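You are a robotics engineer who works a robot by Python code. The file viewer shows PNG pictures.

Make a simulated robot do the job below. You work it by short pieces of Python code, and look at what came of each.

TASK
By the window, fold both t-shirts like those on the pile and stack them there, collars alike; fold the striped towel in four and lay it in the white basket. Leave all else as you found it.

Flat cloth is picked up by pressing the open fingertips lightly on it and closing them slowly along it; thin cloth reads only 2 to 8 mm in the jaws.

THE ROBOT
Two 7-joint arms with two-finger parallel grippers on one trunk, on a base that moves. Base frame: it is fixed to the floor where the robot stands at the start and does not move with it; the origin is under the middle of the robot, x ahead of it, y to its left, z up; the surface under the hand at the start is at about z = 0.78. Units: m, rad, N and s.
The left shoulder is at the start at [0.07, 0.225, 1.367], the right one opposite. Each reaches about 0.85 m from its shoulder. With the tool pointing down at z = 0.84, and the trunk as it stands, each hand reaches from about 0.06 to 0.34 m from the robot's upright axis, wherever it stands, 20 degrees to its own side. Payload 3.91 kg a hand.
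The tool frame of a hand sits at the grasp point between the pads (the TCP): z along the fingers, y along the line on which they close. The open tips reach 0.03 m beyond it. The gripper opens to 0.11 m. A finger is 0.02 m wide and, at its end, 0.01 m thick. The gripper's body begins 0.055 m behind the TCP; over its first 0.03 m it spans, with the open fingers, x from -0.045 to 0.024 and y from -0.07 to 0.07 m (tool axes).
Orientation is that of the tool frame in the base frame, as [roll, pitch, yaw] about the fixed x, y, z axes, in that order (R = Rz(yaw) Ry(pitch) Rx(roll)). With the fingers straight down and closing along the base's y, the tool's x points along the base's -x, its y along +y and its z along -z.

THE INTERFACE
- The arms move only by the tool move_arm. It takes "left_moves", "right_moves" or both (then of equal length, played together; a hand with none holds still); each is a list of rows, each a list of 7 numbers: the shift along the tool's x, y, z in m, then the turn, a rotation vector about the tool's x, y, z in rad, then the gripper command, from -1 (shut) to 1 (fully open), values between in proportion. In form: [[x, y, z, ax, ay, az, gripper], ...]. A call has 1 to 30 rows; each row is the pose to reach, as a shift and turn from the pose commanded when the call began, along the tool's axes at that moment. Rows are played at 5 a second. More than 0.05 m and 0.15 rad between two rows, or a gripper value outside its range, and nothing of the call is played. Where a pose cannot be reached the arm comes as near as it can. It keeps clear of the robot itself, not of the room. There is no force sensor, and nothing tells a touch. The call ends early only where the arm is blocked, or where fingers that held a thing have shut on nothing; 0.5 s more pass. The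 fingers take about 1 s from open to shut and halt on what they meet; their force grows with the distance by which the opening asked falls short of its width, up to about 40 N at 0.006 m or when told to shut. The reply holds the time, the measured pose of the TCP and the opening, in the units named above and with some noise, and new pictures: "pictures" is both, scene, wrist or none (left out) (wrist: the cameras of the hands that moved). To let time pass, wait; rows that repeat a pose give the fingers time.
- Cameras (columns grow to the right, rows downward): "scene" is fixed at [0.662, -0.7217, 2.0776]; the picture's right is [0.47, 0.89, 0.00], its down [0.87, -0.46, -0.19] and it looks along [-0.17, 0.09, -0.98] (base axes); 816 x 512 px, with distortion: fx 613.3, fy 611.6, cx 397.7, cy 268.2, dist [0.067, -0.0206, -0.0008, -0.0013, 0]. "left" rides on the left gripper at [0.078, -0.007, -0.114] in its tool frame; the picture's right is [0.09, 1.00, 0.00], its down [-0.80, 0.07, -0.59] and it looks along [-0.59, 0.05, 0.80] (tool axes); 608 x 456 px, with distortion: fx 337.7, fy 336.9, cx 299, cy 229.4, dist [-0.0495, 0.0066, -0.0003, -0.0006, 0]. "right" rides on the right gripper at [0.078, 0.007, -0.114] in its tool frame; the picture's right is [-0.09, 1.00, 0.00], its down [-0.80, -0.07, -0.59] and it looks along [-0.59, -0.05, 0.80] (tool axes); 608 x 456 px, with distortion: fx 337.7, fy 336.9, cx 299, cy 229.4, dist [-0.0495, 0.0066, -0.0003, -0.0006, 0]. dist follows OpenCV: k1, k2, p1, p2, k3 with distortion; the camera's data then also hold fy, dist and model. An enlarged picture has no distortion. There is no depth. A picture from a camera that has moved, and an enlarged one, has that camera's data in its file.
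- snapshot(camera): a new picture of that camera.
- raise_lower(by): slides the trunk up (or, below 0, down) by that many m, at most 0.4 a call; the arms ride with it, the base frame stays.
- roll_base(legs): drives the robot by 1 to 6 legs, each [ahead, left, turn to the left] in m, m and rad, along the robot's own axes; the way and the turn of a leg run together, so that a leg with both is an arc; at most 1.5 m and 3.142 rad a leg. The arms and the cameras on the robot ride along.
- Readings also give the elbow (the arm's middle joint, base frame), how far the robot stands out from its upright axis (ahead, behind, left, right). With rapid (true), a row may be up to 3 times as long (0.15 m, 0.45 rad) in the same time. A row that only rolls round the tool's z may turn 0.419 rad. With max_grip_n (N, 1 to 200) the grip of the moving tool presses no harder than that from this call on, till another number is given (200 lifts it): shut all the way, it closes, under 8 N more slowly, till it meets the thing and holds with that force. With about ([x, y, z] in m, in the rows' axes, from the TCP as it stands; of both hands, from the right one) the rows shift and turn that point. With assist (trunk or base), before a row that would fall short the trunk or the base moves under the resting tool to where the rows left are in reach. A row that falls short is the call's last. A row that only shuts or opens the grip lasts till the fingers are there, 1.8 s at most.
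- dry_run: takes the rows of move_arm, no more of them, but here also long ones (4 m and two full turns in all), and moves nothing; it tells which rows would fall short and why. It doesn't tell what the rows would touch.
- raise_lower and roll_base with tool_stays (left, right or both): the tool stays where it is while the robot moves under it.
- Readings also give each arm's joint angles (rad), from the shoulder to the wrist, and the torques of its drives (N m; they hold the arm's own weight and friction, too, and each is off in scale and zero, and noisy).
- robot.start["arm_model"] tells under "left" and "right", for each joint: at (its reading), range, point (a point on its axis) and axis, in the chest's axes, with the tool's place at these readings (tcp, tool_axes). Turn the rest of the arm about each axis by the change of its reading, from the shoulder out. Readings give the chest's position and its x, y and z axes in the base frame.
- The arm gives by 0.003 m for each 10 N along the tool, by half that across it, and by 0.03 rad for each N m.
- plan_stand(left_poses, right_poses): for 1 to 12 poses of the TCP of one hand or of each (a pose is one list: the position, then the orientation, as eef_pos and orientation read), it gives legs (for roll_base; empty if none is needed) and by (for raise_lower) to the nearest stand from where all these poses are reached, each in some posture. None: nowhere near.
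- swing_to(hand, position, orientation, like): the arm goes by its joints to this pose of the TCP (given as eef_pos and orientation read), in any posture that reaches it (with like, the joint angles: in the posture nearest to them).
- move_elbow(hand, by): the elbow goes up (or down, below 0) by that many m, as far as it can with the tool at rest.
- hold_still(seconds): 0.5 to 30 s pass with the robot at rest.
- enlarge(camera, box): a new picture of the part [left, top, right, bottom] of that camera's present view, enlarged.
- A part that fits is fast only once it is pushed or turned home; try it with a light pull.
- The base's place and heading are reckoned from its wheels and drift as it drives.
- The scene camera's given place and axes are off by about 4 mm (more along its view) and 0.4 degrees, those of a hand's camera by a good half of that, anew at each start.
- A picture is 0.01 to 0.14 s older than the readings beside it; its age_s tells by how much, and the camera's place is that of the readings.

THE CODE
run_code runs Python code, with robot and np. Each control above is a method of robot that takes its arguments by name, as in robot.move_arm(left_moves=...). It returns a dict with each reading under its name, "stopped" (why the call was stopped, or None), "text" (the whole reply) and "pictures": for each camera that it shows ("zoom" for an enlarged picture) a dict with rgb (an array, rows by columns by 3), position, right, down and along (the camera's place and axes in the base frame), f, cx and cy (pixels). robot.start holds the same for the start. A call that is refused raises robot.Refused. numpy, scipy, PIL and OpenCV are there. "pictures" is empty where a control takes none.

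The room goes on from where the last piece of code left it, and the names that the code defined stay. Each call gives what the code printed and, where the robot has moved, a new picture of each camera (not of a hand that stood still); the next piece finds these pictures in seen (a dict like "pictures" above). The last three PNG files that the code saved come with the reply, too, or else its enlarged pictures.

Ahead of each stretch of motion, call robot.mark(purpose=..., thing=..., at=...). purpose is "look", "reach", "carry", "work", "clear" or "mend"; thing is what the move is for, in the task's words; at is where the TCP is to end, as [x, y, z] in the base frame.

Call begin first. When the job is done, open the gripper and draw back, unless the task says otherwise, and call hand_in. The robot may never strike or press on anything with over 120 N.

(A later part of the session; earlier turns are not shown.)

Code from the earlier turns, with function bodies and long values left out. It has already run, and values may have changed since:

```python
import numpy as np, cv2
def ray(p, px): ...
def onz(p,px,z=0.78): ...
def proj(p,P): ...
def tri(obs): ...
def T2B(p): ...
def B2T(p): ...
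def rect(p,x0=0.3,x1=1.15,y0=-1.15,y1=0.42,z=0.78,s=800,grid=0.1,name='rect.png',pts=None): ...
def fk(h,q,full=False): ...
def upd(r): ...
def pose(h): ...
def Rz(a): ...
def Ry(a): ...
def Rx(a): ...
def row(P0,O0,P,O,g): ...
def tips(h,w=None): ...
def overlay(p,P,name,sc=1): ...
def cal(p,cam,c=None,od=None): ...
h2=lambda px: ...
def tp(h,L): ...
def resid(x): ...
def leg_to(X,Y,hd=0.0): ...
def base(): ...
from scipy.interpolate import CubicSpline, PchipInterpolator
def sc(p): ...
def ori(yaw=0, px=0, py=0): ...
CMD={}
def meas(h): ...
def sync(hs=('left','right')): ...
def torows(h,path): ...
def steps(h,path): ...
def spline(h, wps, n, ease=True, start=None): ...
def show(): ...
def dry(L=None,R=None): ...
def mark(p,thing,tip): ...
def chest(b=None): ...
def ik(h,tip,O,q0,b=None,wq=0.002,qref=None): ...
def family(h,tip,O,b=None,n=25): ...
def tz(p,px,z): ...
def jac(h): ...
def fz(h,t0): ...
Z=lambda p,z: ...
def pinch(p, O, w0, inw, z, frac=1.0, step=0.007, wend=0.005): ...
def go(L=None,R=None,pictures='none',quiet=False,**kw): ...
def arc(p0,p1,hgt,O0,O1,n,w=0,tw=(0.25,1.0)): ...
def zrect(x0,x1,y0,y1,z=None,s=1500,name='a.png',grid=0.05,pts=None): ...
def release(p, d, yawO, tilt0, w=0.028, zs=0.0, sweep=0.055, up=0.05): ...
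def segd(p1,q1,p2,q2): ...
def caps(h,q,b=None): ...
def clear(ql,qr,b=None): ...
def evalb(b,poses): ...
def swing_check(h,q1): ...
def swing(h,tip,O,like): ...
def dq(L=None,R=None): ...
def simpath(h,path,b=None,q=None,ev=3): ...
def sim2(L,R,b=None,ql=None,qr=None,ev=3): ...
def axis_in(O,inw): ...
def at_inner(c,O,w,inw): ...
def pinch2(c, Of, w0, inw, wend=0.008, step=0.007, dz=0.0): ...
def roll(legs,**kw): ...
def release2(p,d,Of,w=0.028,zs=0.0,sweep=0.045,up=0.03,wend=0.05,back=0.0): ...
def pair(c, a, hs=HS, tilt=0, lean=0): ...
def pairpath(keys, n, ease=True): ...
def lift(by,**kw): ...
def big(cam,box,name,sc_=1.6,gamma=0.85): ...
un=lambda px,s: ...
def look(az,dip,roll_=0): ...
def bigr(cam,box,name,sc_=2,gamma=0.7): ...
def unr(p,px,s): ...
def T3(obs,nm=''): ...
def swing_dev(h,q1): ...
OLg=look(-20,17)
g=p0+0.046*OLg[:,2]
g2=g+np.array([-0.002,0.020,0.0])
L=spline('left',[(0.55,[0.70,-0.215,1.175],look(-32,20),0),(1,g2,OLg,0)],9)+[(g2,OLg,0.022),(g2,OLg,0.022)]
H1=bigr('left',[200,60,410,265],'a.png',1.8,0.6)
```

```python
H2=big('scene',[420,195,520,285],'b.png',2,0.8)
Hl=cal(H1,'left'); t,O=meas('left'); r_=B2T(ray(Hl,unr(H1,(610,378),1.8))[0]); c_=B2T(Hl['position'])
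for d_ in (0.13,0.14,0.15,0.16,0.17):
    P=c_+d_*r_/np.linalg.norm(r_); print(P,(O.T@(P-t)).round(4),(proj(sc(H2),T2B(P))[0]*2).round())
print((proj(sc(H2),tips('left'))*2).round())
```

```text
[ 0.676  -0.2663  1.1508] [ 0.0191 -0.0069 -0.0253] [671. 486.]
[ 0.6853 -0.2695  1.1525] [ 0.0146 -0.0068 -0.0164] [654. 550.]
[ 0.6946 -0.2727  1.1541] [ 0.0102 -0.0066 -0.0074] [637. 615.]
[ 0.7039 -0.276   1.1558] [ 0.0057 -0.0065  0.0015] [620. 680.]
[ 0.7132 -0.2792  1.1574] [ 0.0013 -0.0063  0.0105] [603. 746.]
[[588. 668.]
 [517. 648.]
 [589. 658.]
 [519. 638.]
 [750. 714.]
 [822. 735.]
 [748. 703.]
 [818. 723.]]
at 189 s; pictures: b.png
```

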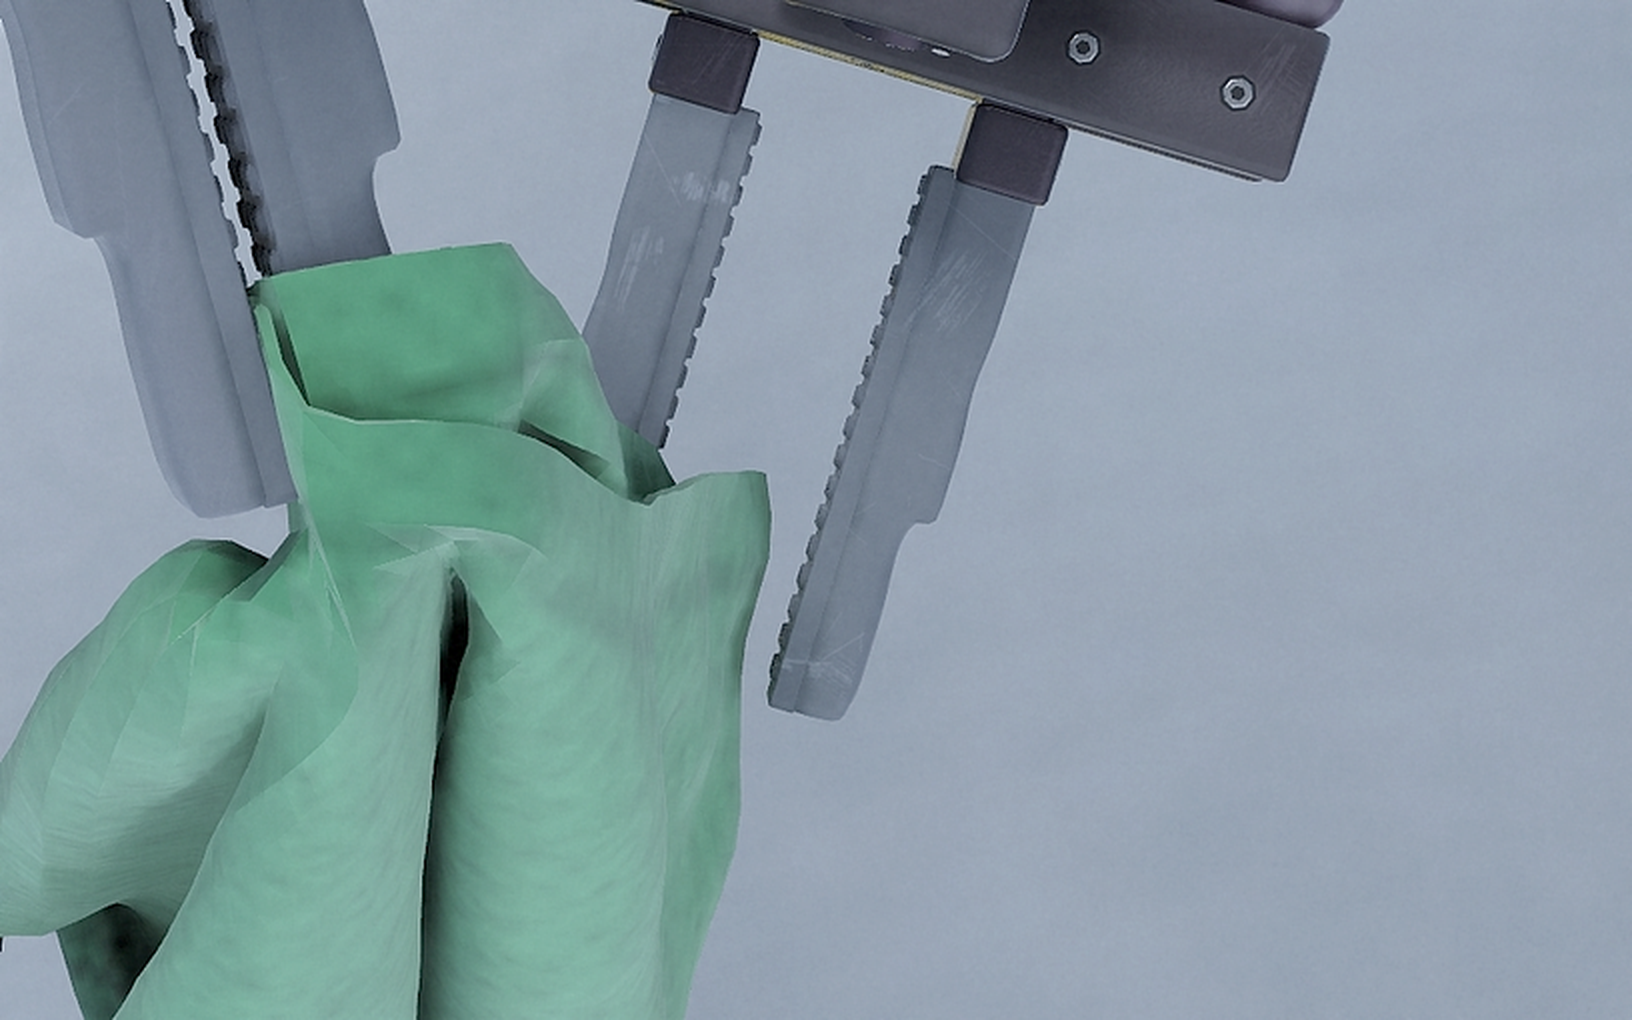

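```python
g3=g2-0.007*OLg[:,2]+0.005*OLg[:,0]+np.array([0,0.002,0])
go([(g3,OLg,0.022),(g3,OLg,0),(g3,OLg,0),(g3,OLg,0)])
H1=bigr('left',[200,60,410,265],'a.png',1.5,0.6)
```

```text
left tip [ 0.6981 -0.265   1.1591] err mm [-0.7  1.   0.1] rot [0.004 0.001 0.001] w 0.0025 q [0.546, 0.415, -1.515, 1.998, 1.031, -0.826, 0.255] tq [9.87, -3.45, 5.74, 5.69, 0.39, 0.77, -0.08] elb [0.42 0.13 1.2 ]
right tip [ 0.7427 -0.3332  1.4293] err mm [-0.1 -2.2 -0.6] rot [ 0.001  0.    -0.   ] w 0.0025 q [1.749, 1.072, -1.215, 2.363, -1.208, -0.623, 2.484] tq [14.58, -0.31, 5.07, -3.45, 1.06, -0.85, -0.02] elb [ 0.43 -0.68  1.47]
at 191 s; pictures: scene, left, a.png
```

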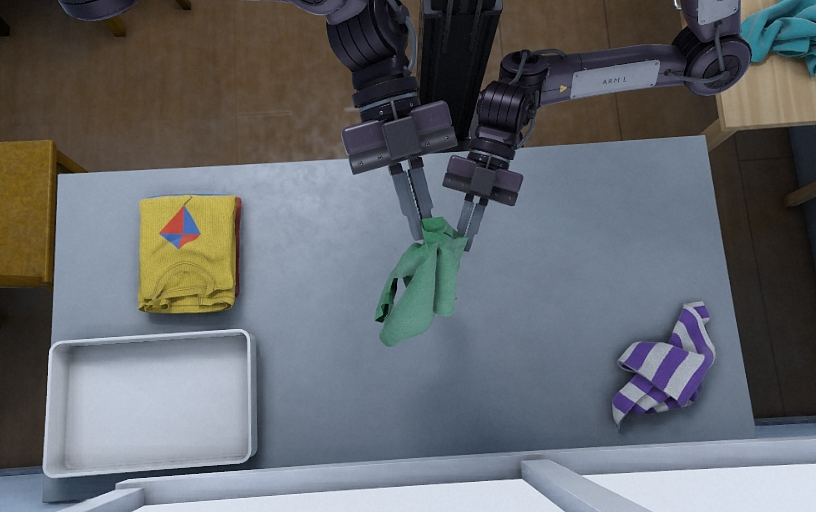

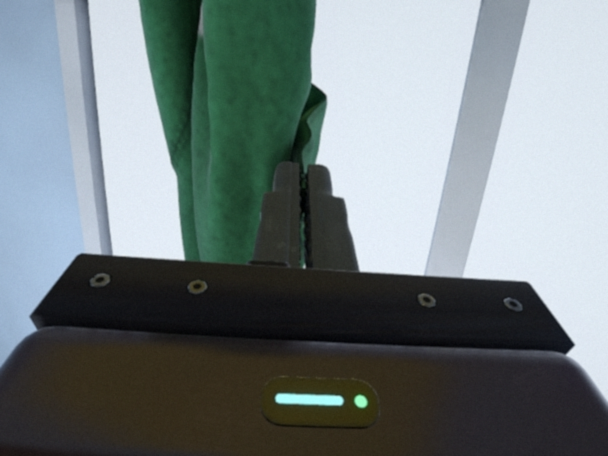

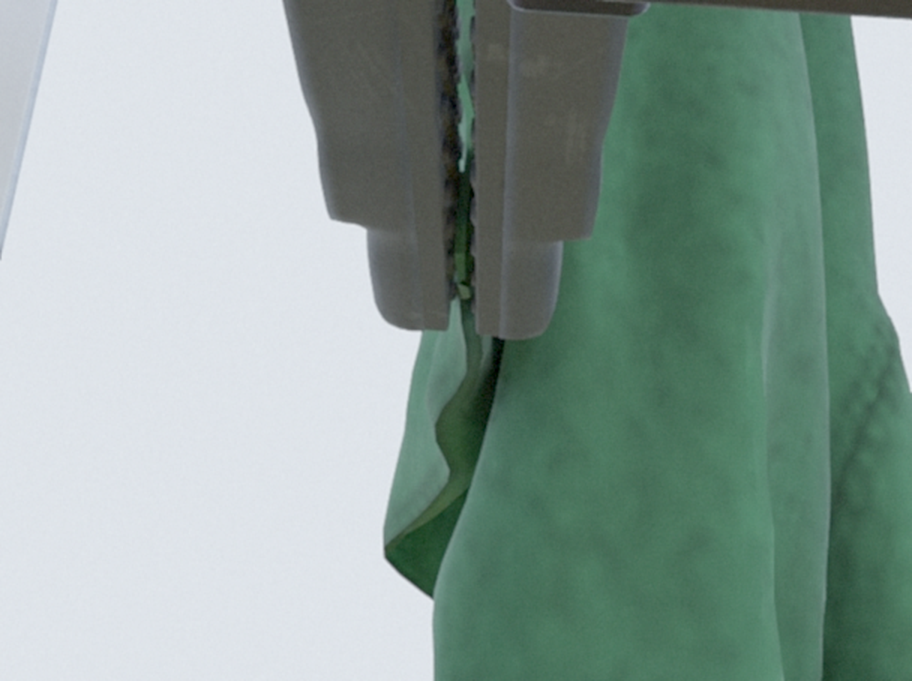

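```python
sync(); CMD['left'][2]=0; CMD['right'][2]=0
b=base(); cx_,cy_=b[0]+0.45,b[1]
L=spline('left',[(0.45,[0.68,-0.15,1.23],look(-52,28),0),(1,[cx_,cy_+0.152,1.36],look(-80,45),0)],16)
R=spline('right',[(0.45,[0.70,-0.34,1.40],look(45,30),0),(1,[cx_,cy_-0.152,1.36],look(80,45),0)],16)
print([round(float(np.linalg.norm(l[0]-r_[0])),3) for l,r_ in zip(L,R)])
sim2(L,R,ev=4)
ok=dry(L,R)
```

```text
[0.278, 0.273, 0.268, 0.263, 0.26, 0.257, 0.256, 0.256, 0.258, 0.262, 0.267, 0.274, 0.282, 0.29, 0.297, 0.304]
[ 0.55  0.52 -1.47  2.06  0.87 -0.84  0.36] e0.000 [ 1.72  1.13 -1.21  2.36 -1.12 -0.56  2.38] e0.000 clr 0.184
[ 0.76  1.02 -1.26  2.3  -0.09 -0.64  1.15] e0.000 [ 1.66  1.34 -1.19  2.35 -0.9  -0.17  2.04] e0.000 clr 0.226
[ 1.02  1.31 -1.07  2.29 -0.63 -0.02  1.42] e0.000 [ 1.65  1.41 -1.2   2.23 -0.89  0.27  1.72] e0.000 clr 0.282
[ 1.29  1.3  -0.96  2.13 -1.06  0.42  1.33] e0.000 [ 1.69  1.33 -1.24  2.09 -1.08  0.54  1.4 ] e0.000 clr 0.338
[ 1.47  1.21 -0.96  1.98 -1.34  0.58  1.18] e0.000 [ 1.72  1.25 -1.27  2.   -1.21  0.64  1.21] e0.000 clr 0.340
left 16 max step [0.024 0.098]
right 16 max step [0.007 0.095]
every row is in reach
at 191 s; pictures: scene
```

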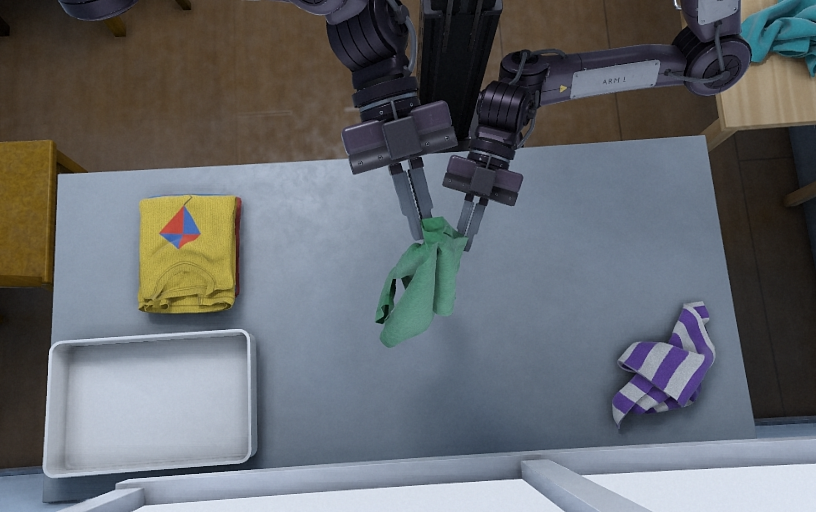

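```python
cx_=b[0]+0.49
L=spline('left',[(0.45,[0.705,-0.155,1.23],look(-52,28),0),(1,[cx_,cy_+0.152,1.36],look(-80,45),0)],16)
R=spline('right',[(0.45,[0.73,-0.335,1.40],look(45,30),0),(1,[cx_,cy_-0.152,1.36],look(80,45),0)],16)
if dry(L,R):
    mark('work','green t-shirt',L[-1][0]); go(L,R)
H2=big('scene',[340,140,720,400],'b.png',1.8,0.85)
```

```text
left 16 max step [0.023 0.098]
right 16 max step [0.006 0.095]
every row is in reach
left tip [ 0.6917 -0.0483  1.3597] err mm [-0.7  0.8 -0.3] rot [ 0.002 -0.002 -0.002] w 0.0025 q [1.518, 1.108, -1.021, 1.831, -1.377, 0.553, 1.094] tq [13.3, 0.32, 8.7, -1.38, 1.26, 0.2, -0.15] elb [0.42 0.28 1.44]
right tip [ 0.6917 -0.3511  1.3601] err mm [-0.6  1.9  0.1] rot [0.002 0.    0.006] w 0.0025 q [1.695, 1.147, -1.251, 1.848, -1.265, 0.614, 1.131] tq [16.34, -0.01, 5.5, -1.87, 1.01, 0.29, -0.07] elb [ 0.41 -0.69  1.46]
at 196 s; pictures: scene, right, left, b.png
```

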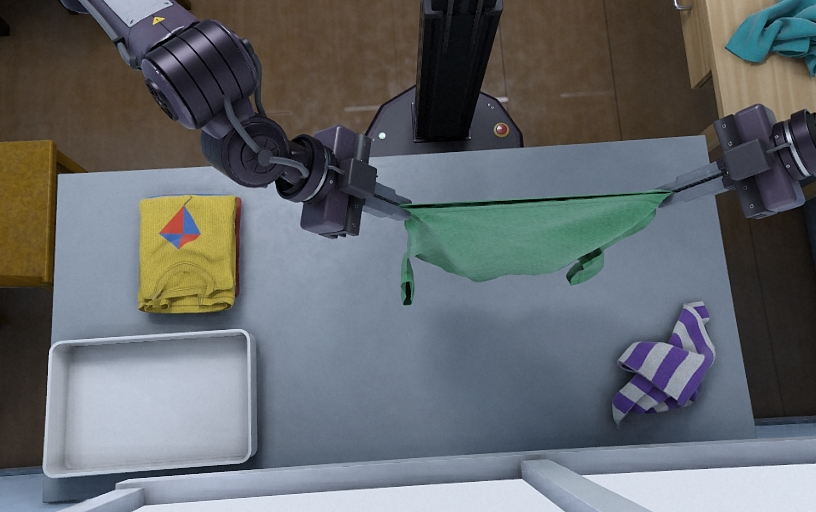

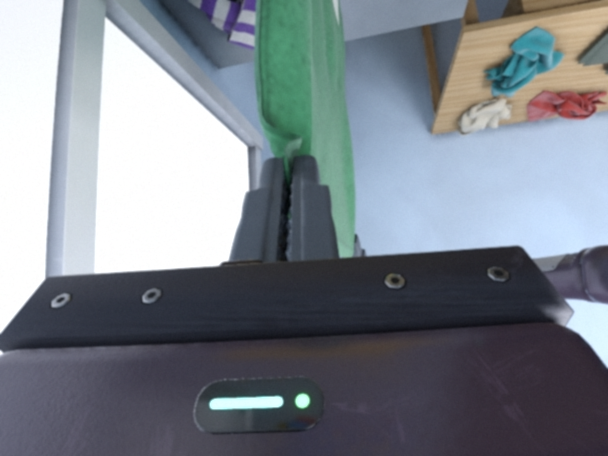

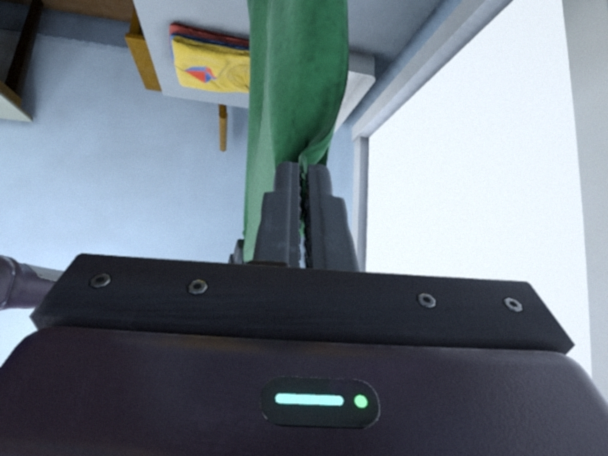

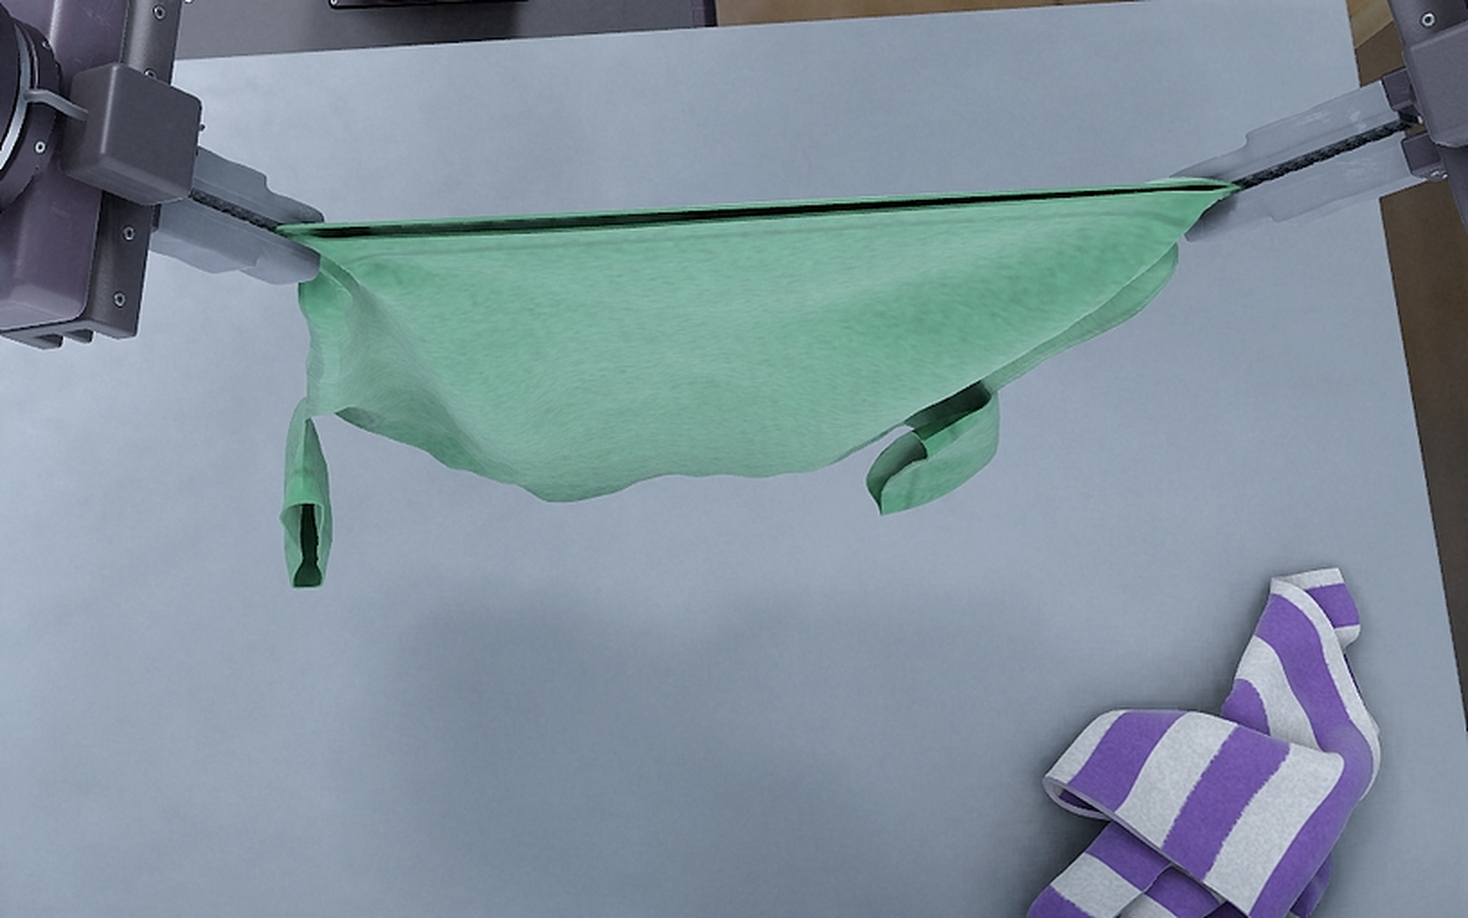

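```python
HG=0.163
def hang(c,a,lo,ro):
    # c: middle of the hem grips; a: pair heading; lo, ro: (az, dip, side tilt) of each hand
    e=Rz(a)@np.array([0,HG,0]); out=[]
    for s,o in ((1,lo),(-1,ro)):
        O=Rx(o[2])@look(o[0],o[1]); out.append((np.array(c,float)+s*e+0.018*O[:,2],O,0))
    return out
def hangpath(keys,n,ease=True):
    K=np.array(keys,float); f=PchipInterpolator(K[:,0],K[:,1:]); k=np.arange(1,n+1)/n
    if ease: k=0.6*k+0.4*(0.5-0.5*np.cos(np.pi*k))
    P=[hang(v[:3],v[3],v[4:7],v[7:10]) for v in f(np.clip(k,0,1))]
    return [p[0] for p in P],[p[1] for p in P]
bA=np.array([0.28,-0.36,45,1.436])
def rob(bb,x,y): return bb[:2]+Rz(bb[2])[:2,:2]@[x,y]
c0=rob(bA,0.49,0)
L,R=hangpath([[0,*c0,1.373,45,-35,45,0,125,45,0],[1,0.69,-0.02,1.33,90,-15,45,0,115,50,0]],8)
ql,qr=sim2(L,R,bA,ev=3)
print('lay 1')
L,R=hangpath([[0,0.69,-0.02,1.33,90,-15,45,0,115,50,0],[0.4,0.69,-0.11,1.26,90,-20,52,0,118,58,0],[1,0.69,-0.28,1.10,90,-30,62,0,130,70,0]],10)
ql,qr=sim2(L,R,bA,ql,qr,ev=3)
for bB in ([0.22,-0.45,20,1.40],[0.25,-0.50,25,1.36]):
    print('lay 2',bB)
    L,R=hangpath([[0,0.69,-0.28,1.10,90,-30,62,0,130,70,0],[0.6,0.69,-0.45,0.93,90,-25,78,10,160,85,10],[1,0.69,-0.555,0.815,90,-20,88,25,175,90,20]],10)
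    sim2(L,R,np.array(bB),ql,qr,ev=3)
```

```text
[ 1.5   1.11 -1.02  1.85 -1.35  0.52  1.14] e0.000 [ 1.7   1.09 -1.29  1.75 -1.27  0.59  1.09] e0.000 clr 0.340
[ 1.42  1.19 -0.98  2.13 -1.2   0.37  1.46] e0.000 [ 1.72  0.93 -1.38  1.47 -1.29  0.54  1.  ] e0.000 clr 0.340
[ 1.4   1.13 -0.98  2.33 -1.15  0.13  1.77] e0.000 [ 1.75  0.74 -1.47  1.19 -1.26  0.51  0.95] e0.000 clr 0.320
[ 1.4   1.09 -0.99  2.36 -1.16  0.07  1.84] e0.000 [ 1.75  0.69 -1.49  1.13 -1.26  0.51  0.94] e0.000 clr 0.313
lay 1
[ 1.4   1.06 -1.01  2.38 -1.18  0.04  1.87] e0.000 [ 1.74  0.73 -1.5   1.18 -1.26  0.5   0.94] e0.000 clr 0.311
[ 1.38  0.84 -1.15  2.44 -1.24 -0.15  1.98] e0.000 [ 1.69  0.91 -1.54  1.38 -1.28  0.44  0.88] e0.000 clr 0.273
[ 1.29  0.48 -1.42  2.37 -1.27 -0.47  2.08] e0.000 [ 1.6   1.12 -1.63  1.56 -1.26  0.37  0.69] e0.000 clr 0.217
[ 1.17  0.19 -1.64  2.18 -1.21 -0.68  2.03] e0.000 [ 1.51  1.25 -1.73  1.62 -1.19  0.29  0.47] e0.000 clr 0.172
lay 2 [0.22, -0.45, 20, 1.4]
[ 1.23  0.76 -1.53  2.35 -1.21 -0.59  2.13] e0.000 [ 1.66 -0.01 -2.44  0.61 -0.82  1.03  0.55] e0.000 clr 0.229
[ 1.14  0.21 -1.7   1.95 -1.4  -0.73  2.42] e0.000 [ 1.64  0.2  -2.5   0.9  -0.63  0.76  0.31] e0.000 clr 0.184
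[ 0.93 -0.36 -1.86  1.15 -1.44 -0.72  2.4 ] e0.000 [ 1.47  0.4  -2.57  0.96 -0.36  0.56 -0.02] e0.000 clr 0.147
[ 0.28 -0.4  -1.45  0.82 -0.04 -1.55  0.75] e0.035 [ 1.21  0.48 -2.56  0.73 -0.07  0.6  -0.22] e0.000 clr 0.178
lay 2 [0.25, -0.5, 25, 1.36]
[ 1.3   0.9  -1.43  2.46 -1.26 -0.4   2.05] e0.000 [ 1.72  0.1  -2.15  0.73 -1.12  0.81  0.44] e0.000 clr 0.269
[ 1.23  0.31 -1.68  2.15 -1.46 -0.64  2.44] e0.000 [ 1.68  0.36 -2.21  1.09 -0.92  0.55  0.23] e0.000 clr 0.215
[ 1.15 -0.31 -1.97  1.49 -1.47 -0.54  2.62] e0.000 [ 1.56  0.6  -2.34  1.25 -0.6   0.35 -0.09] e0.000 clr 0.150
[ 0.29 -0.4  -1.36  0.89 -0.71 -1.69  1.27] e0.000 [ 1.37  0.71 -2.41  1.16 -0.29  0.35 -0.34] e0.000 clr 0.198
at 196 s; pictures: none, as the robot has not moved
```

```python
bA=np.array([0.28,-0.49,30,1.436]); c0=rob(bA,0.49,0)
K0=[[0,*c0,1.373,30,-50,45,0,110,45,0],[1,0.69,-0.015,1.33,90,0,40,0,100,38,0]]
ql,qr=sim2(*hangpath(K0,8),bA,ev=3)
print('lay 1')
K1=[[0,0.69,-0.015,1.33,90,0,40,0,100,38,0],[0.45,0.69,-0.085,1.255,90,-5,48,0,103,46,0],[1,0.69,-0.20,1.12,90,-15,58,0,112,58,0]]
ql,qr=sim2(*hangpath(K1,10),bA,ql,qr,ev=3)
bB=bA+[0,-0.16,0,-0.06]
print('lay 2')
K2=[[0,0.69,-0.36,1.06,90,-15,58,0,112,58,0],[0.6,0.69,-0.475,0.92,90,-20,75,5,145,78,8],[1,0.69,-0.55,0.825,90,-22,86,15,170,88,20]]
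ql,qr=sim2(*hangpath(K2,10),bB,ql,qr,ev=2)
```

```text
[ 1.49  1.17 -1.01  1.86 -1.34  0.53  1.14] e0.000 [ 1.68  1.04 -1.28  1.74 -1.23  0.57  1.13] e0.000 clr 0.340
[ 1.44  1.56 -1.05  2.13 -1.06  0.44  1.43] e0.000 [ 1.67  0.61 -1.38  1.32 -1.08  0.45  1.16] e0.000 clr 0.338
[ 1.44  1.79 -1.14  2.32 -0.89  0.21  1.69] e0.000 [ 1.72  0.04 -1.62  0.6  -0.84  0.6   1.21] e0.000 clr 0.307
[ 1.43  1.81 -1.15  2.35 -0.87  0.14  1.75] e0.000 [ 1.72 -0.17 -1.85  0.33 -0.66  0.79  1.38] e0.000 clr 0.300
lay 1
[ 1.43  1.8  -1.16  2.37 -0.88  0.12  1.75] e0.000 [ 1.72 -0.11 -1.81  0.42 -0.69  0.74  1.34] e0.000 clr 0.299
[ 1.36  1.72 -1.22  2.46 -0.9  -0.    1.77] e0.000 [ 1.7   0.08 -1.8   0.71 -0.74  0.63  1.29] e0.000 clr 0.296
[ 1.24  1.52 -1.34  2.51 -0.89 -0.25  1.75] e0.000 [ 1.65  0.23 -1.88  0.92 -0.76  0.58  1.18] e0.000 clr 0.292
[ 1.11  1.28 -1.48  2.45 -0.85 -0.49  1.68] e0.000 [ 1.6   0.31 -1.98  1.   -0.75  0.57  1.06] e0.000 clr 0.286
lay 2
[ 1.09  1.2  -1.51  2.43 -0.88 -0.54  1.71] e0.000 [ 1.6   0.3  -2.03  0.98 -0.75  0.6   1.  ] e0.000 clr 0.284
[ 1.05  0.96 -1.58  2.32 -0.98 -0.69  1.8 ] e0.000 [ 1.59  0.28 -2.16  0.97 -0.73  0.64  0.83] e0.000 clr 0.278
[ 0.99  0.65 -1.65  2.13 -1.14 -0.81  1.96] e0.000 [ 1.55  0.3  -2.29  1.01 -0.64  0.59  0.61] e0.000 clr 0.268
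[ 0.91  0.34 -1.72  1.85 -1.3  -0.88  2.11] e0.000 [ 1.5   0.35 -2.4   1.08 -0.49  0.46  0.39] e0.000 clr 0.240
[ 0.83  0.07 -1.78  1.53 -1.41 -0.91  2.19] e0.000 [ 1.43  0.43 -2.48  1.13 -0.29  0.34  0.18] e0.000 clr 0.201
[ 0.8  -0.03 -1.8   1.39 -1.43 -0.91  2.2 ] e0.000 [ 1.39  0.45 -2.5   1.13 -0.21  0.3   0.09] e0.000 clr 0.188
at 196 s; pictures: none, as the robot has not moved
```

```python
def summ(K,bb,ql=None,qr=None,n=6):
    L,R=hangpath(K,n,ease=False); A=simpath('left',L,bb,ql,1);B=simpath('right',R,bb,qr,1)
    QA=np.array([a[0] for a in A]);QB=np.array([a[0] for a in B])
    s='e%.3f L q2[%.2f %.2f] q4<%.2f q5>%.2f q7<%.2f | R q2[%.2f %.2f] q4>%.2f q3>%.2f q5>%.2f'%(max(a[1] for a in A+B),QA[:,1].min(),QA[:,1].max(),QA[:,3].max(),QA[:,4].min(),QA[:,6].max(),QB[:,1].min(),QB[:,1].max(),QB[:,3].min(),QB[:,2].min(),QB[:,4].min())
    return s,A[-1][0],B[-1][0]
for hd,X,Y in ((35,0.26,-0.46),(40,0.26,-0.48),(40,0.28,-0.50),(45,0.28,-0.50),(35,0.23,-0.44)):
    bA=np.array([X,Y,hd,1.436]); c0=rob(bA,0.49,0)
    K0=[[0,*c0,1.373,hd,hd-80,45,0,hd+80,45,0],[1,0.69,-0.015,1.33,90,-15,50,0,100,38,0]]
    K1=[[0,0.69,-0.015,1.33,90,-15,50,0,100,38,0],[0.45,0.69,-0.085,1.255,90,-20,56,0,103,46,0],[1,0.69,-0.20,1.12,90,-25,66,0,112,58,0]]
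    K2=[[0,0.69,-0.36,1.06,90,-25,66,0,112,58,0],[0.6,0.69,-0.475,0.92,90,-25,78,3,145,78,8],[1,0.69,-0.55,0.825,90,-22,88,10,170,88,20]]
    print(hd,X,Y); s,ql,qr=summ(K0,bA); print('  ',s); s,ql,qr=summ(K1,bA,ql,qr); print('  ',s); s,ql,qr=summ(K2,bA+[0,-0.16,0,-0.06],ql,qr); print('  ',s)
```

```text
35 0.26 -0.46
   e0.000 L q2[1.16 1.35] q4<2.13 q5>-1.35 q7<1.59 | R q2[0.16 0.99] q4>0.64 q3>-1.53 q5>-1.21
   e0.000 L q2[0.87 1.33] q4<2.31 q5>-1.22 q7<1.76 | R q2[0.25 0.56] q4>0.75 q3>-1.72 q5>-0.97
   e0.000 L q2[-0.17 0.72] q4<2.19 q5>-1.35 q7<2.04 | R q2[0.53 0.74] q4>1.03 q3>-2.19 q5>-0.98
40 0.26 -0.48
   e0.000 L q2[1.13 1.21] q4<1.99 q5>-1.36 q7<1.50 | R q2[0.27 1.01] q4>0.70 q3>-1.49 q5>-1.21
   e0.000 L q2[0.80 1.17] q4<2.20 q5>-1.26 q7<1.66 | R q2[0.35 0.66] q4>0.81 q3>-1.67 q5>-0.98
   e0.000 L q2[-0.19 0.67] q4<2.11 q5>-1.32 q7<1.94 | R q2[0.64 0.83] q4>1.08 q3>-2.14 q5>-0.99
40 0.28 -0.5
   e0.000 L q2[1.14 1.26] q4<1.97 q5>-1.37 q7<1.43 | R q2[0.22 1.00] q4>0.69 q3>-1.49 q5>-1.21
   e0.000 L q2[0.90 1.25] q4<2.23 q5>-1.25 q7<1.60 | R q2[0.30 0.62] q4>0.81 q3>-1.67 q5>-0.96
   e0.000 L q2[-0.09 0.78] q4<2.16 q5>-1.34 q7<1.95 | R q2[0.61 0.80] q4>1.11 q3>-2.14 q5>-0.98
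45 0.28 -0.5
   e0.000 L q2[1.10 1.14] q4<1.89 q5>-1.37 q7<1.40 | R q2[0.41 1.02] q4>0.88 q3>-1.43 q5>-1.21
   e0.000 L q2[0.78 1.09] q4<2.15 q5>-1.28 q7<1.56 | R q2[0.48 0.78] q4>0.97 q3>-1.61 q5>-0.97
   e0.000 L q2[-0.16 0.66] q4<2.09 q5>-1.32 q7<1.89 | R q2[0.77 0.95] q4>1.22 q3>-2.06 q5>-1.00
35 0.23 -0.44
   e0.000 L q2[1.15 1.26] q4<2.10 q5>-1.35 q7<1.65 | R q2[0.16 1.00] q4>0.53 q3>-1.62 q5>-1.22
   e0.000 L q2[0.73 1.20] q4<2.24 q5>-1.25 q7<1.81 | R q2[0.25 0.55] q4>0.66 q3>-1.79 q5>-0.96
   e0.000 L q2[-0.30 0.59] q4<2.09 q5>-1.31 q7<2.00 | R q2[0.52 0.72] q4>0.92 q3>-2.25 q5>-0.96
at 196 s; pictures: none, as the robot has not moved
```

```python
mark('carry','green t-shirt',[0.53,-0.55,0.82])
roll([leg_to(0.28,-0.51,45)]); bA=base()
gm=np.mean([CMD[h][0]-0.018*CMD[h][1][:,2] for h in CMD],0); print(gm)
K0=[[0,*gm,bA[2],bA[2]-80,45,0,bA[2]+80,45,0],[1,0.69,-0.02,1.33,90,-15,50,0,100,38,0]]
L,R=hangpath(K0,12)
if dry(L,R): go(L,R)
H2=big('scene',[440,130,800,470],'b.png',1.6,0.85)
```

```text
stopped None base [ 0.2821 -0.5075 44.4253  1.436 ]
left tip [ 0.5246 -0.0545  1.3606] err mm [0. 0. 0.] rot [0. 0. 0.] w 0.0025 q [1.517, 1.11, -1.019, 1.831, -1.375, 0.553, 1.098] tq [13.59, -0.13, 8.55, -1.66, 1.24, 0.15, -0.11] elb [ 0.09 -0.01  1.44]
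right tip [ 0.7378 -0.2695  1.3601] err mm [0. 0. 0.] rot [0. 0. 0.] w 0.0025 q [1.695, 1.141, -1.253, 1.845, -1.265, 0.613, 1.131] tq [16.9, 0.12, 5.73, -1.31, 1.09, 0.34, -0.1] elb [ 0.77 -0.71  1.46]
[ 0.6296 -0.1636  1.373 ]
left 12 max step [0.005 0.038]
right 12 max step [0.029 0.045]
every row is in reach
left tip [ 0.5358 -0.0198  1.3152] err mm [-2.4  3.2 -1. ] rot [-0.005 -0.003 -0.001] w 0.0025 q [1.559, 1.169, -1.183, 1.951, -1.222, 0.284, 1.436] tq [13.19, -0.53, 8.73, -1.55, 1.18, 0.0, -0.15] elb [ 0.08 -0.01  1.44]
right tip [ 0.8479 -0.0022  1.3189] err mm [-2.7  3.8  0. ] rot [-0.003 -0.005  0.006] w 0.0025 q [1.63, 0.433, -1.401, 0.937, -0.922, 0.304, 1.216] tq [27.44, 1.24, 5.25, 0.19, 1.54, -0.12, 0.04] elb [ 0.76 -0.5   1.46]
at 201 s; pictures: scene, right, left, b.png
```

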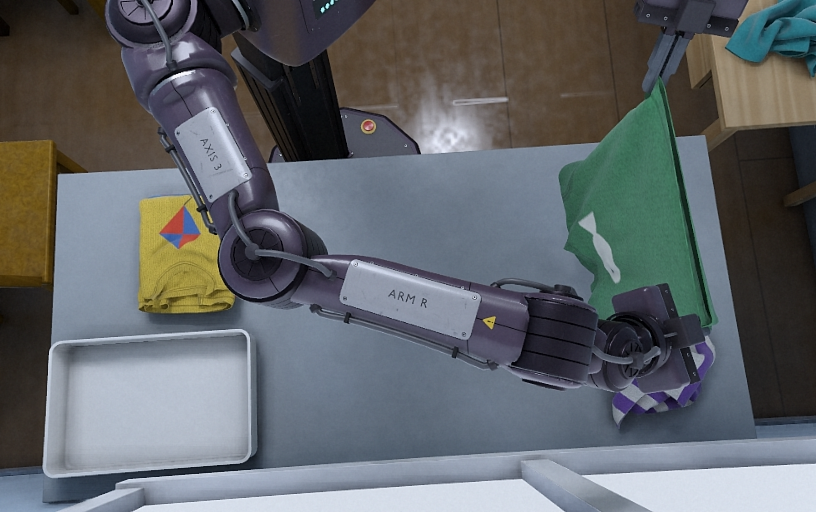

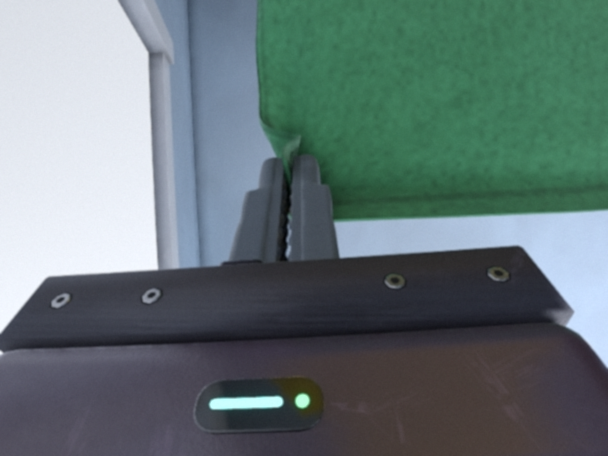

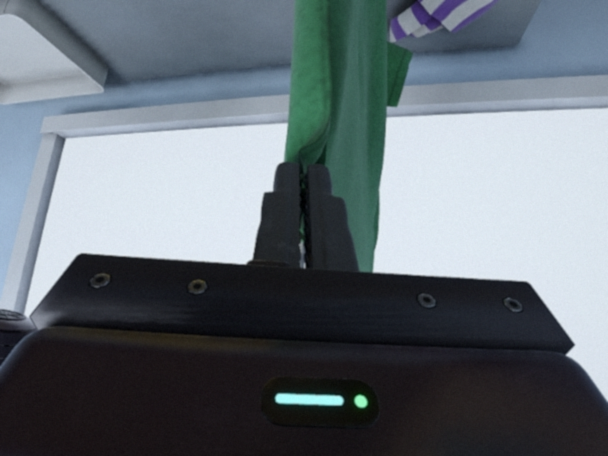

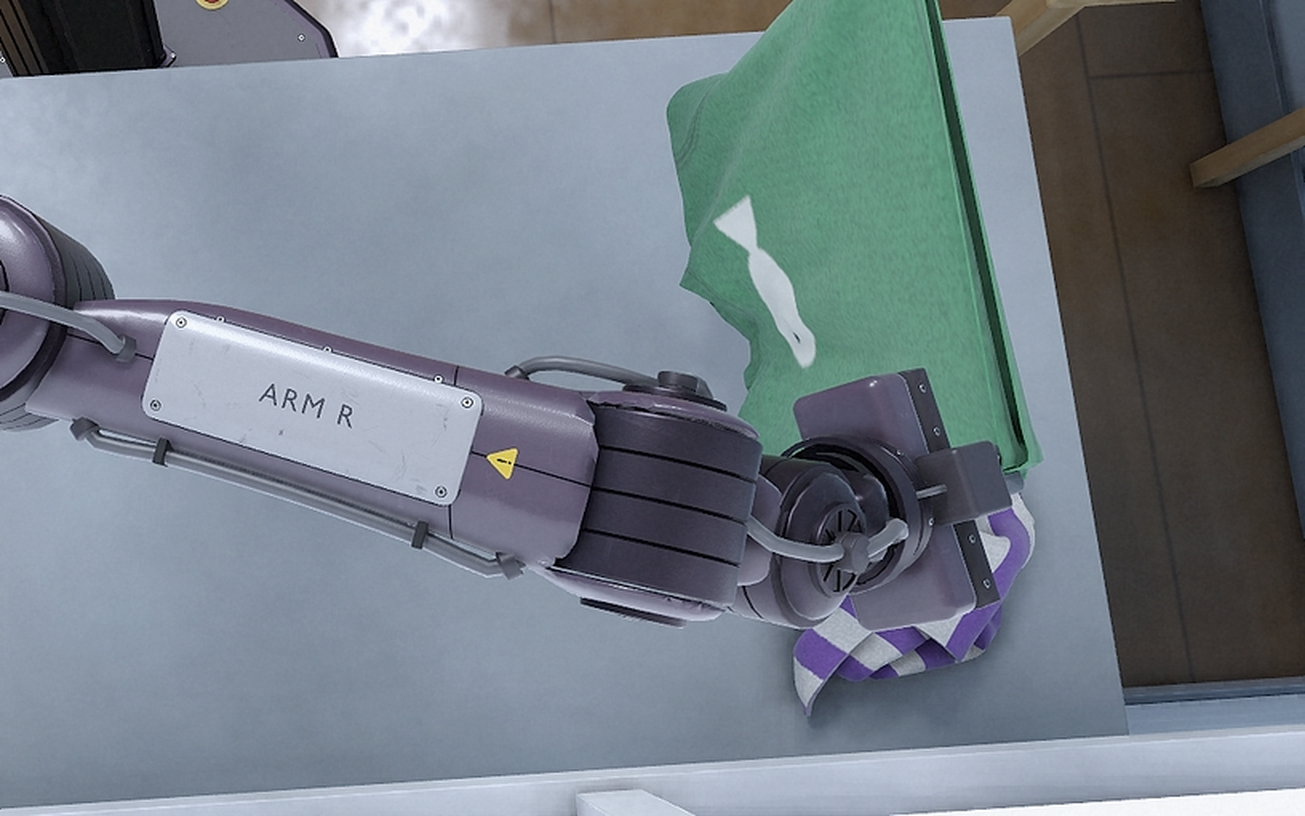

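```python
K1=[[0,0.69,-0.02,1.33,90,-15,50,0,100,38,0],[0.3,0.69,-0.04,1.275,90,-18,54,0,102,43,0],[0.55,0.69,-0.095,1.225,90,-21,58,0,105,48,0],[1,0.69,-0.20,1.11,90,-25,66,0,112,58,0]]
L,R=hangpath(K1,13)
if dry(L,R): go(L,R)
H2=big('scene',[420,130,700,450],'b.png',1.6,0.85)
```

```text
left 13 max step [0.031 0.033]
right 13 max step [0.03  0.041]
every row is in reach
left tip [ 0.534  -0.2024  1.0934] err mm [ 0.3  0.7 -0.1] rot [ 0.    -0.003  0.002] w 0.0025 q [1.264, 0.819, -1.497, 2.161, -1.122, -0.29, 1.569] tq [13.25, 0.0, 7.53, 1.61, 0.65, 0.03, -0.13] elb [ 0.18 -0.    1.37]
right tip [ 0.8487 -0.1891  1.096 ] err mm [-0.8  2.1  1.3] rot [-0.002  0.001 -0.002] w 0.0025 q [1.407, 0.778, -1.578, 1.285, -0.976, 0.265, 0.939] tq [23.97, 0.76, 5.82, -0.16, 0.76, 0.17, 0.0] elb [ 0.79 -0.6   1.4 ]
at 208 s; pictures: scene, right, left, b.png
```

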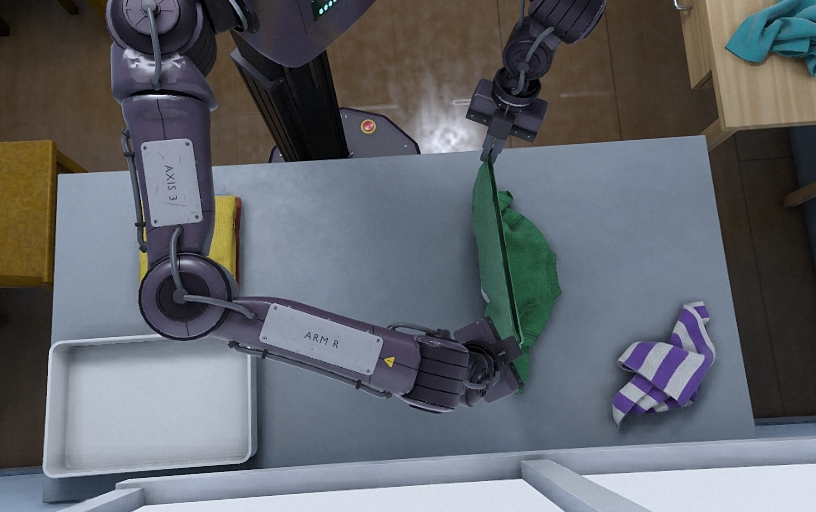

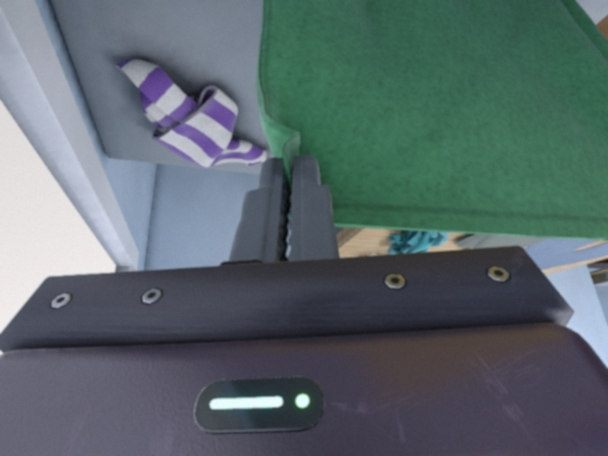

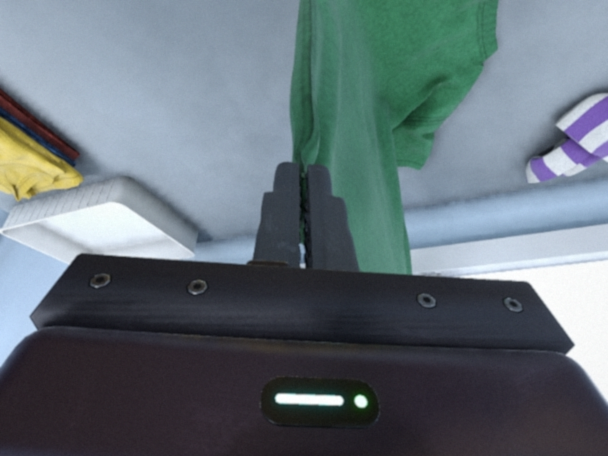

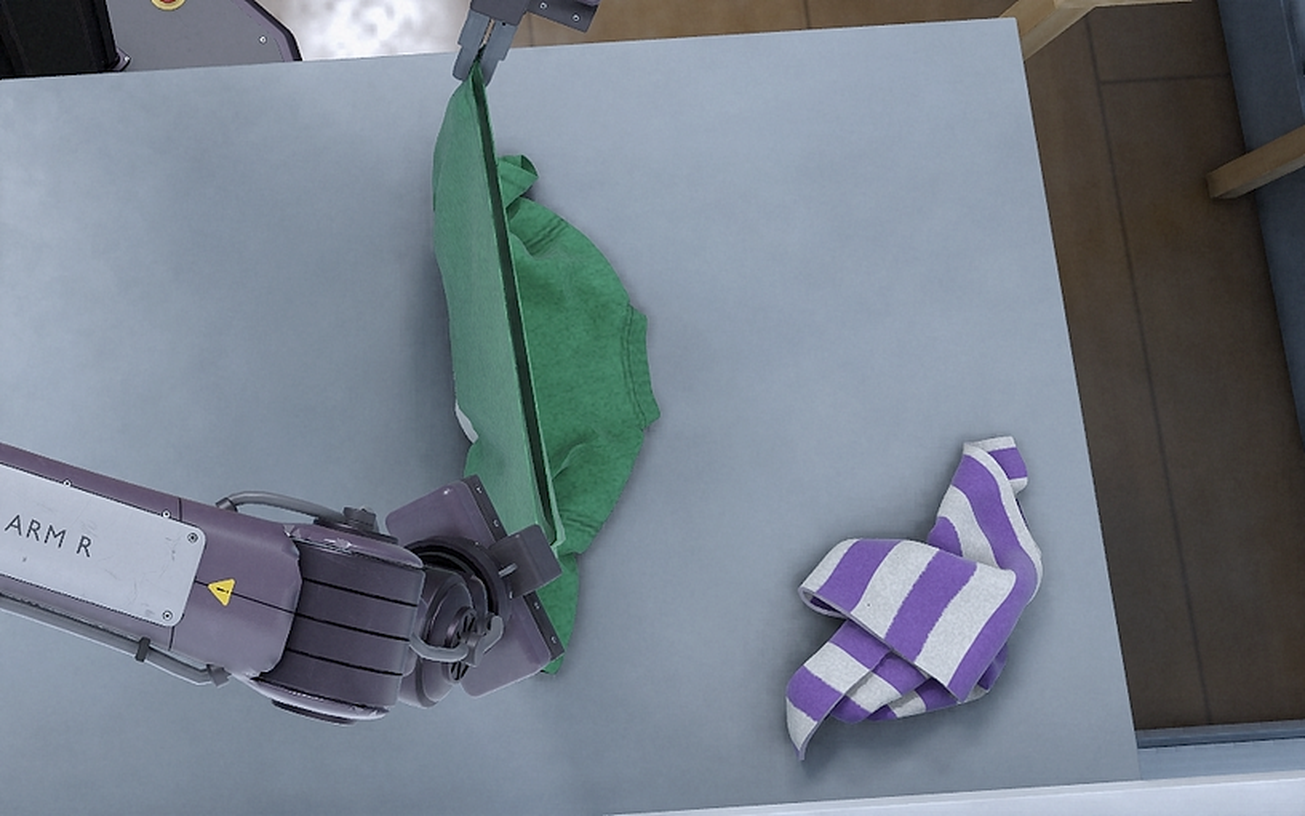

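```python
b=base(); roll([leg_to(b[0],b[1]-0.14,b[2])])
lift(-0.07)
gm=np.mean([CMD[h][0]-0.018*CMD[h][1][:,2] for h in CMD],0); print(gm)
K2=[[0,*gm,90,-25,66,0,112,58,0],[0.55,0.69,-0.465,0.925,90,-22,78,3,145,78,6],[1,0.69,-0.552,0.835,90,-15,88,10,172,88,16]]
L,R=hangpath(K2,12)
if dry(L,R): go(L,R)
p=zrect(0.38,1.03,-0.68,0.04,s=1600)
```

```text
stopped None base [ 0.281  -0.6427 44.5398  1.4346]
left tip [ 0.5324 -0.3436  1.0939] err mm [0. 0. 0.] rot [0. 0. 0.] w 0.0025 q [1.264, 0.817, -1.497, 2.161, -1.122, -0.29, 1.567] tq [13.22, -0.14, 7.59, 1.29, 0.78, 0.09, -0.23] elb [ 0.18 -0.14  1.37]
right tip [ 0.8472 -0.3305  1.0966] err mm [0. 0. 0.] rot [0. 0. 0.] w 0.0025 q [1.407, 0.777, -1.578, 1.283, -0.974, 0.267, 0.939] tq [23.5, 0.87, 5.76, 0.11, 0.82, 0.29, -0.09] elb [ 0.79 -0.74  1.4 ]
stopped None base [ 0.281  -0.6424 44.5398  1.3633]
[ 0.6878 -0.338   1.0411]
left 12 max step [0.031 0.055]
right 12 max step [0.03  0.115]
every row is in reach
left tip [ 0.5282 -0.5499  0.8171] err mm [ 0.6 -0.9 -0.2] rot [-0.005 -0.    -0.004] w 0.0025 q [0.967, -0.271, -1.986, 1.353, -1.333, -0.646, 2.243] tq [10.53, -6.39, 6.71, 2.74, -0.2, -0.19, -0.15] elb [ 0.4  -0.34  1.2 ]
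right tip [ 0.8519 -0.5474  0.8166] err mm [-0.5 -0.5 -1.1] rot [0. 0. 0.] w 0.0025 q [1.22, 1.028, -2.005, 1.429, -0.565, 0.052, -0.25] tq [17.32, 2.48, 4.35, 0.38, 0.4, 0.02, -0.06] elb [ 0.77 -0.82  1.3 ]
at 215 s; pictures: scene, right, left, a.png
```

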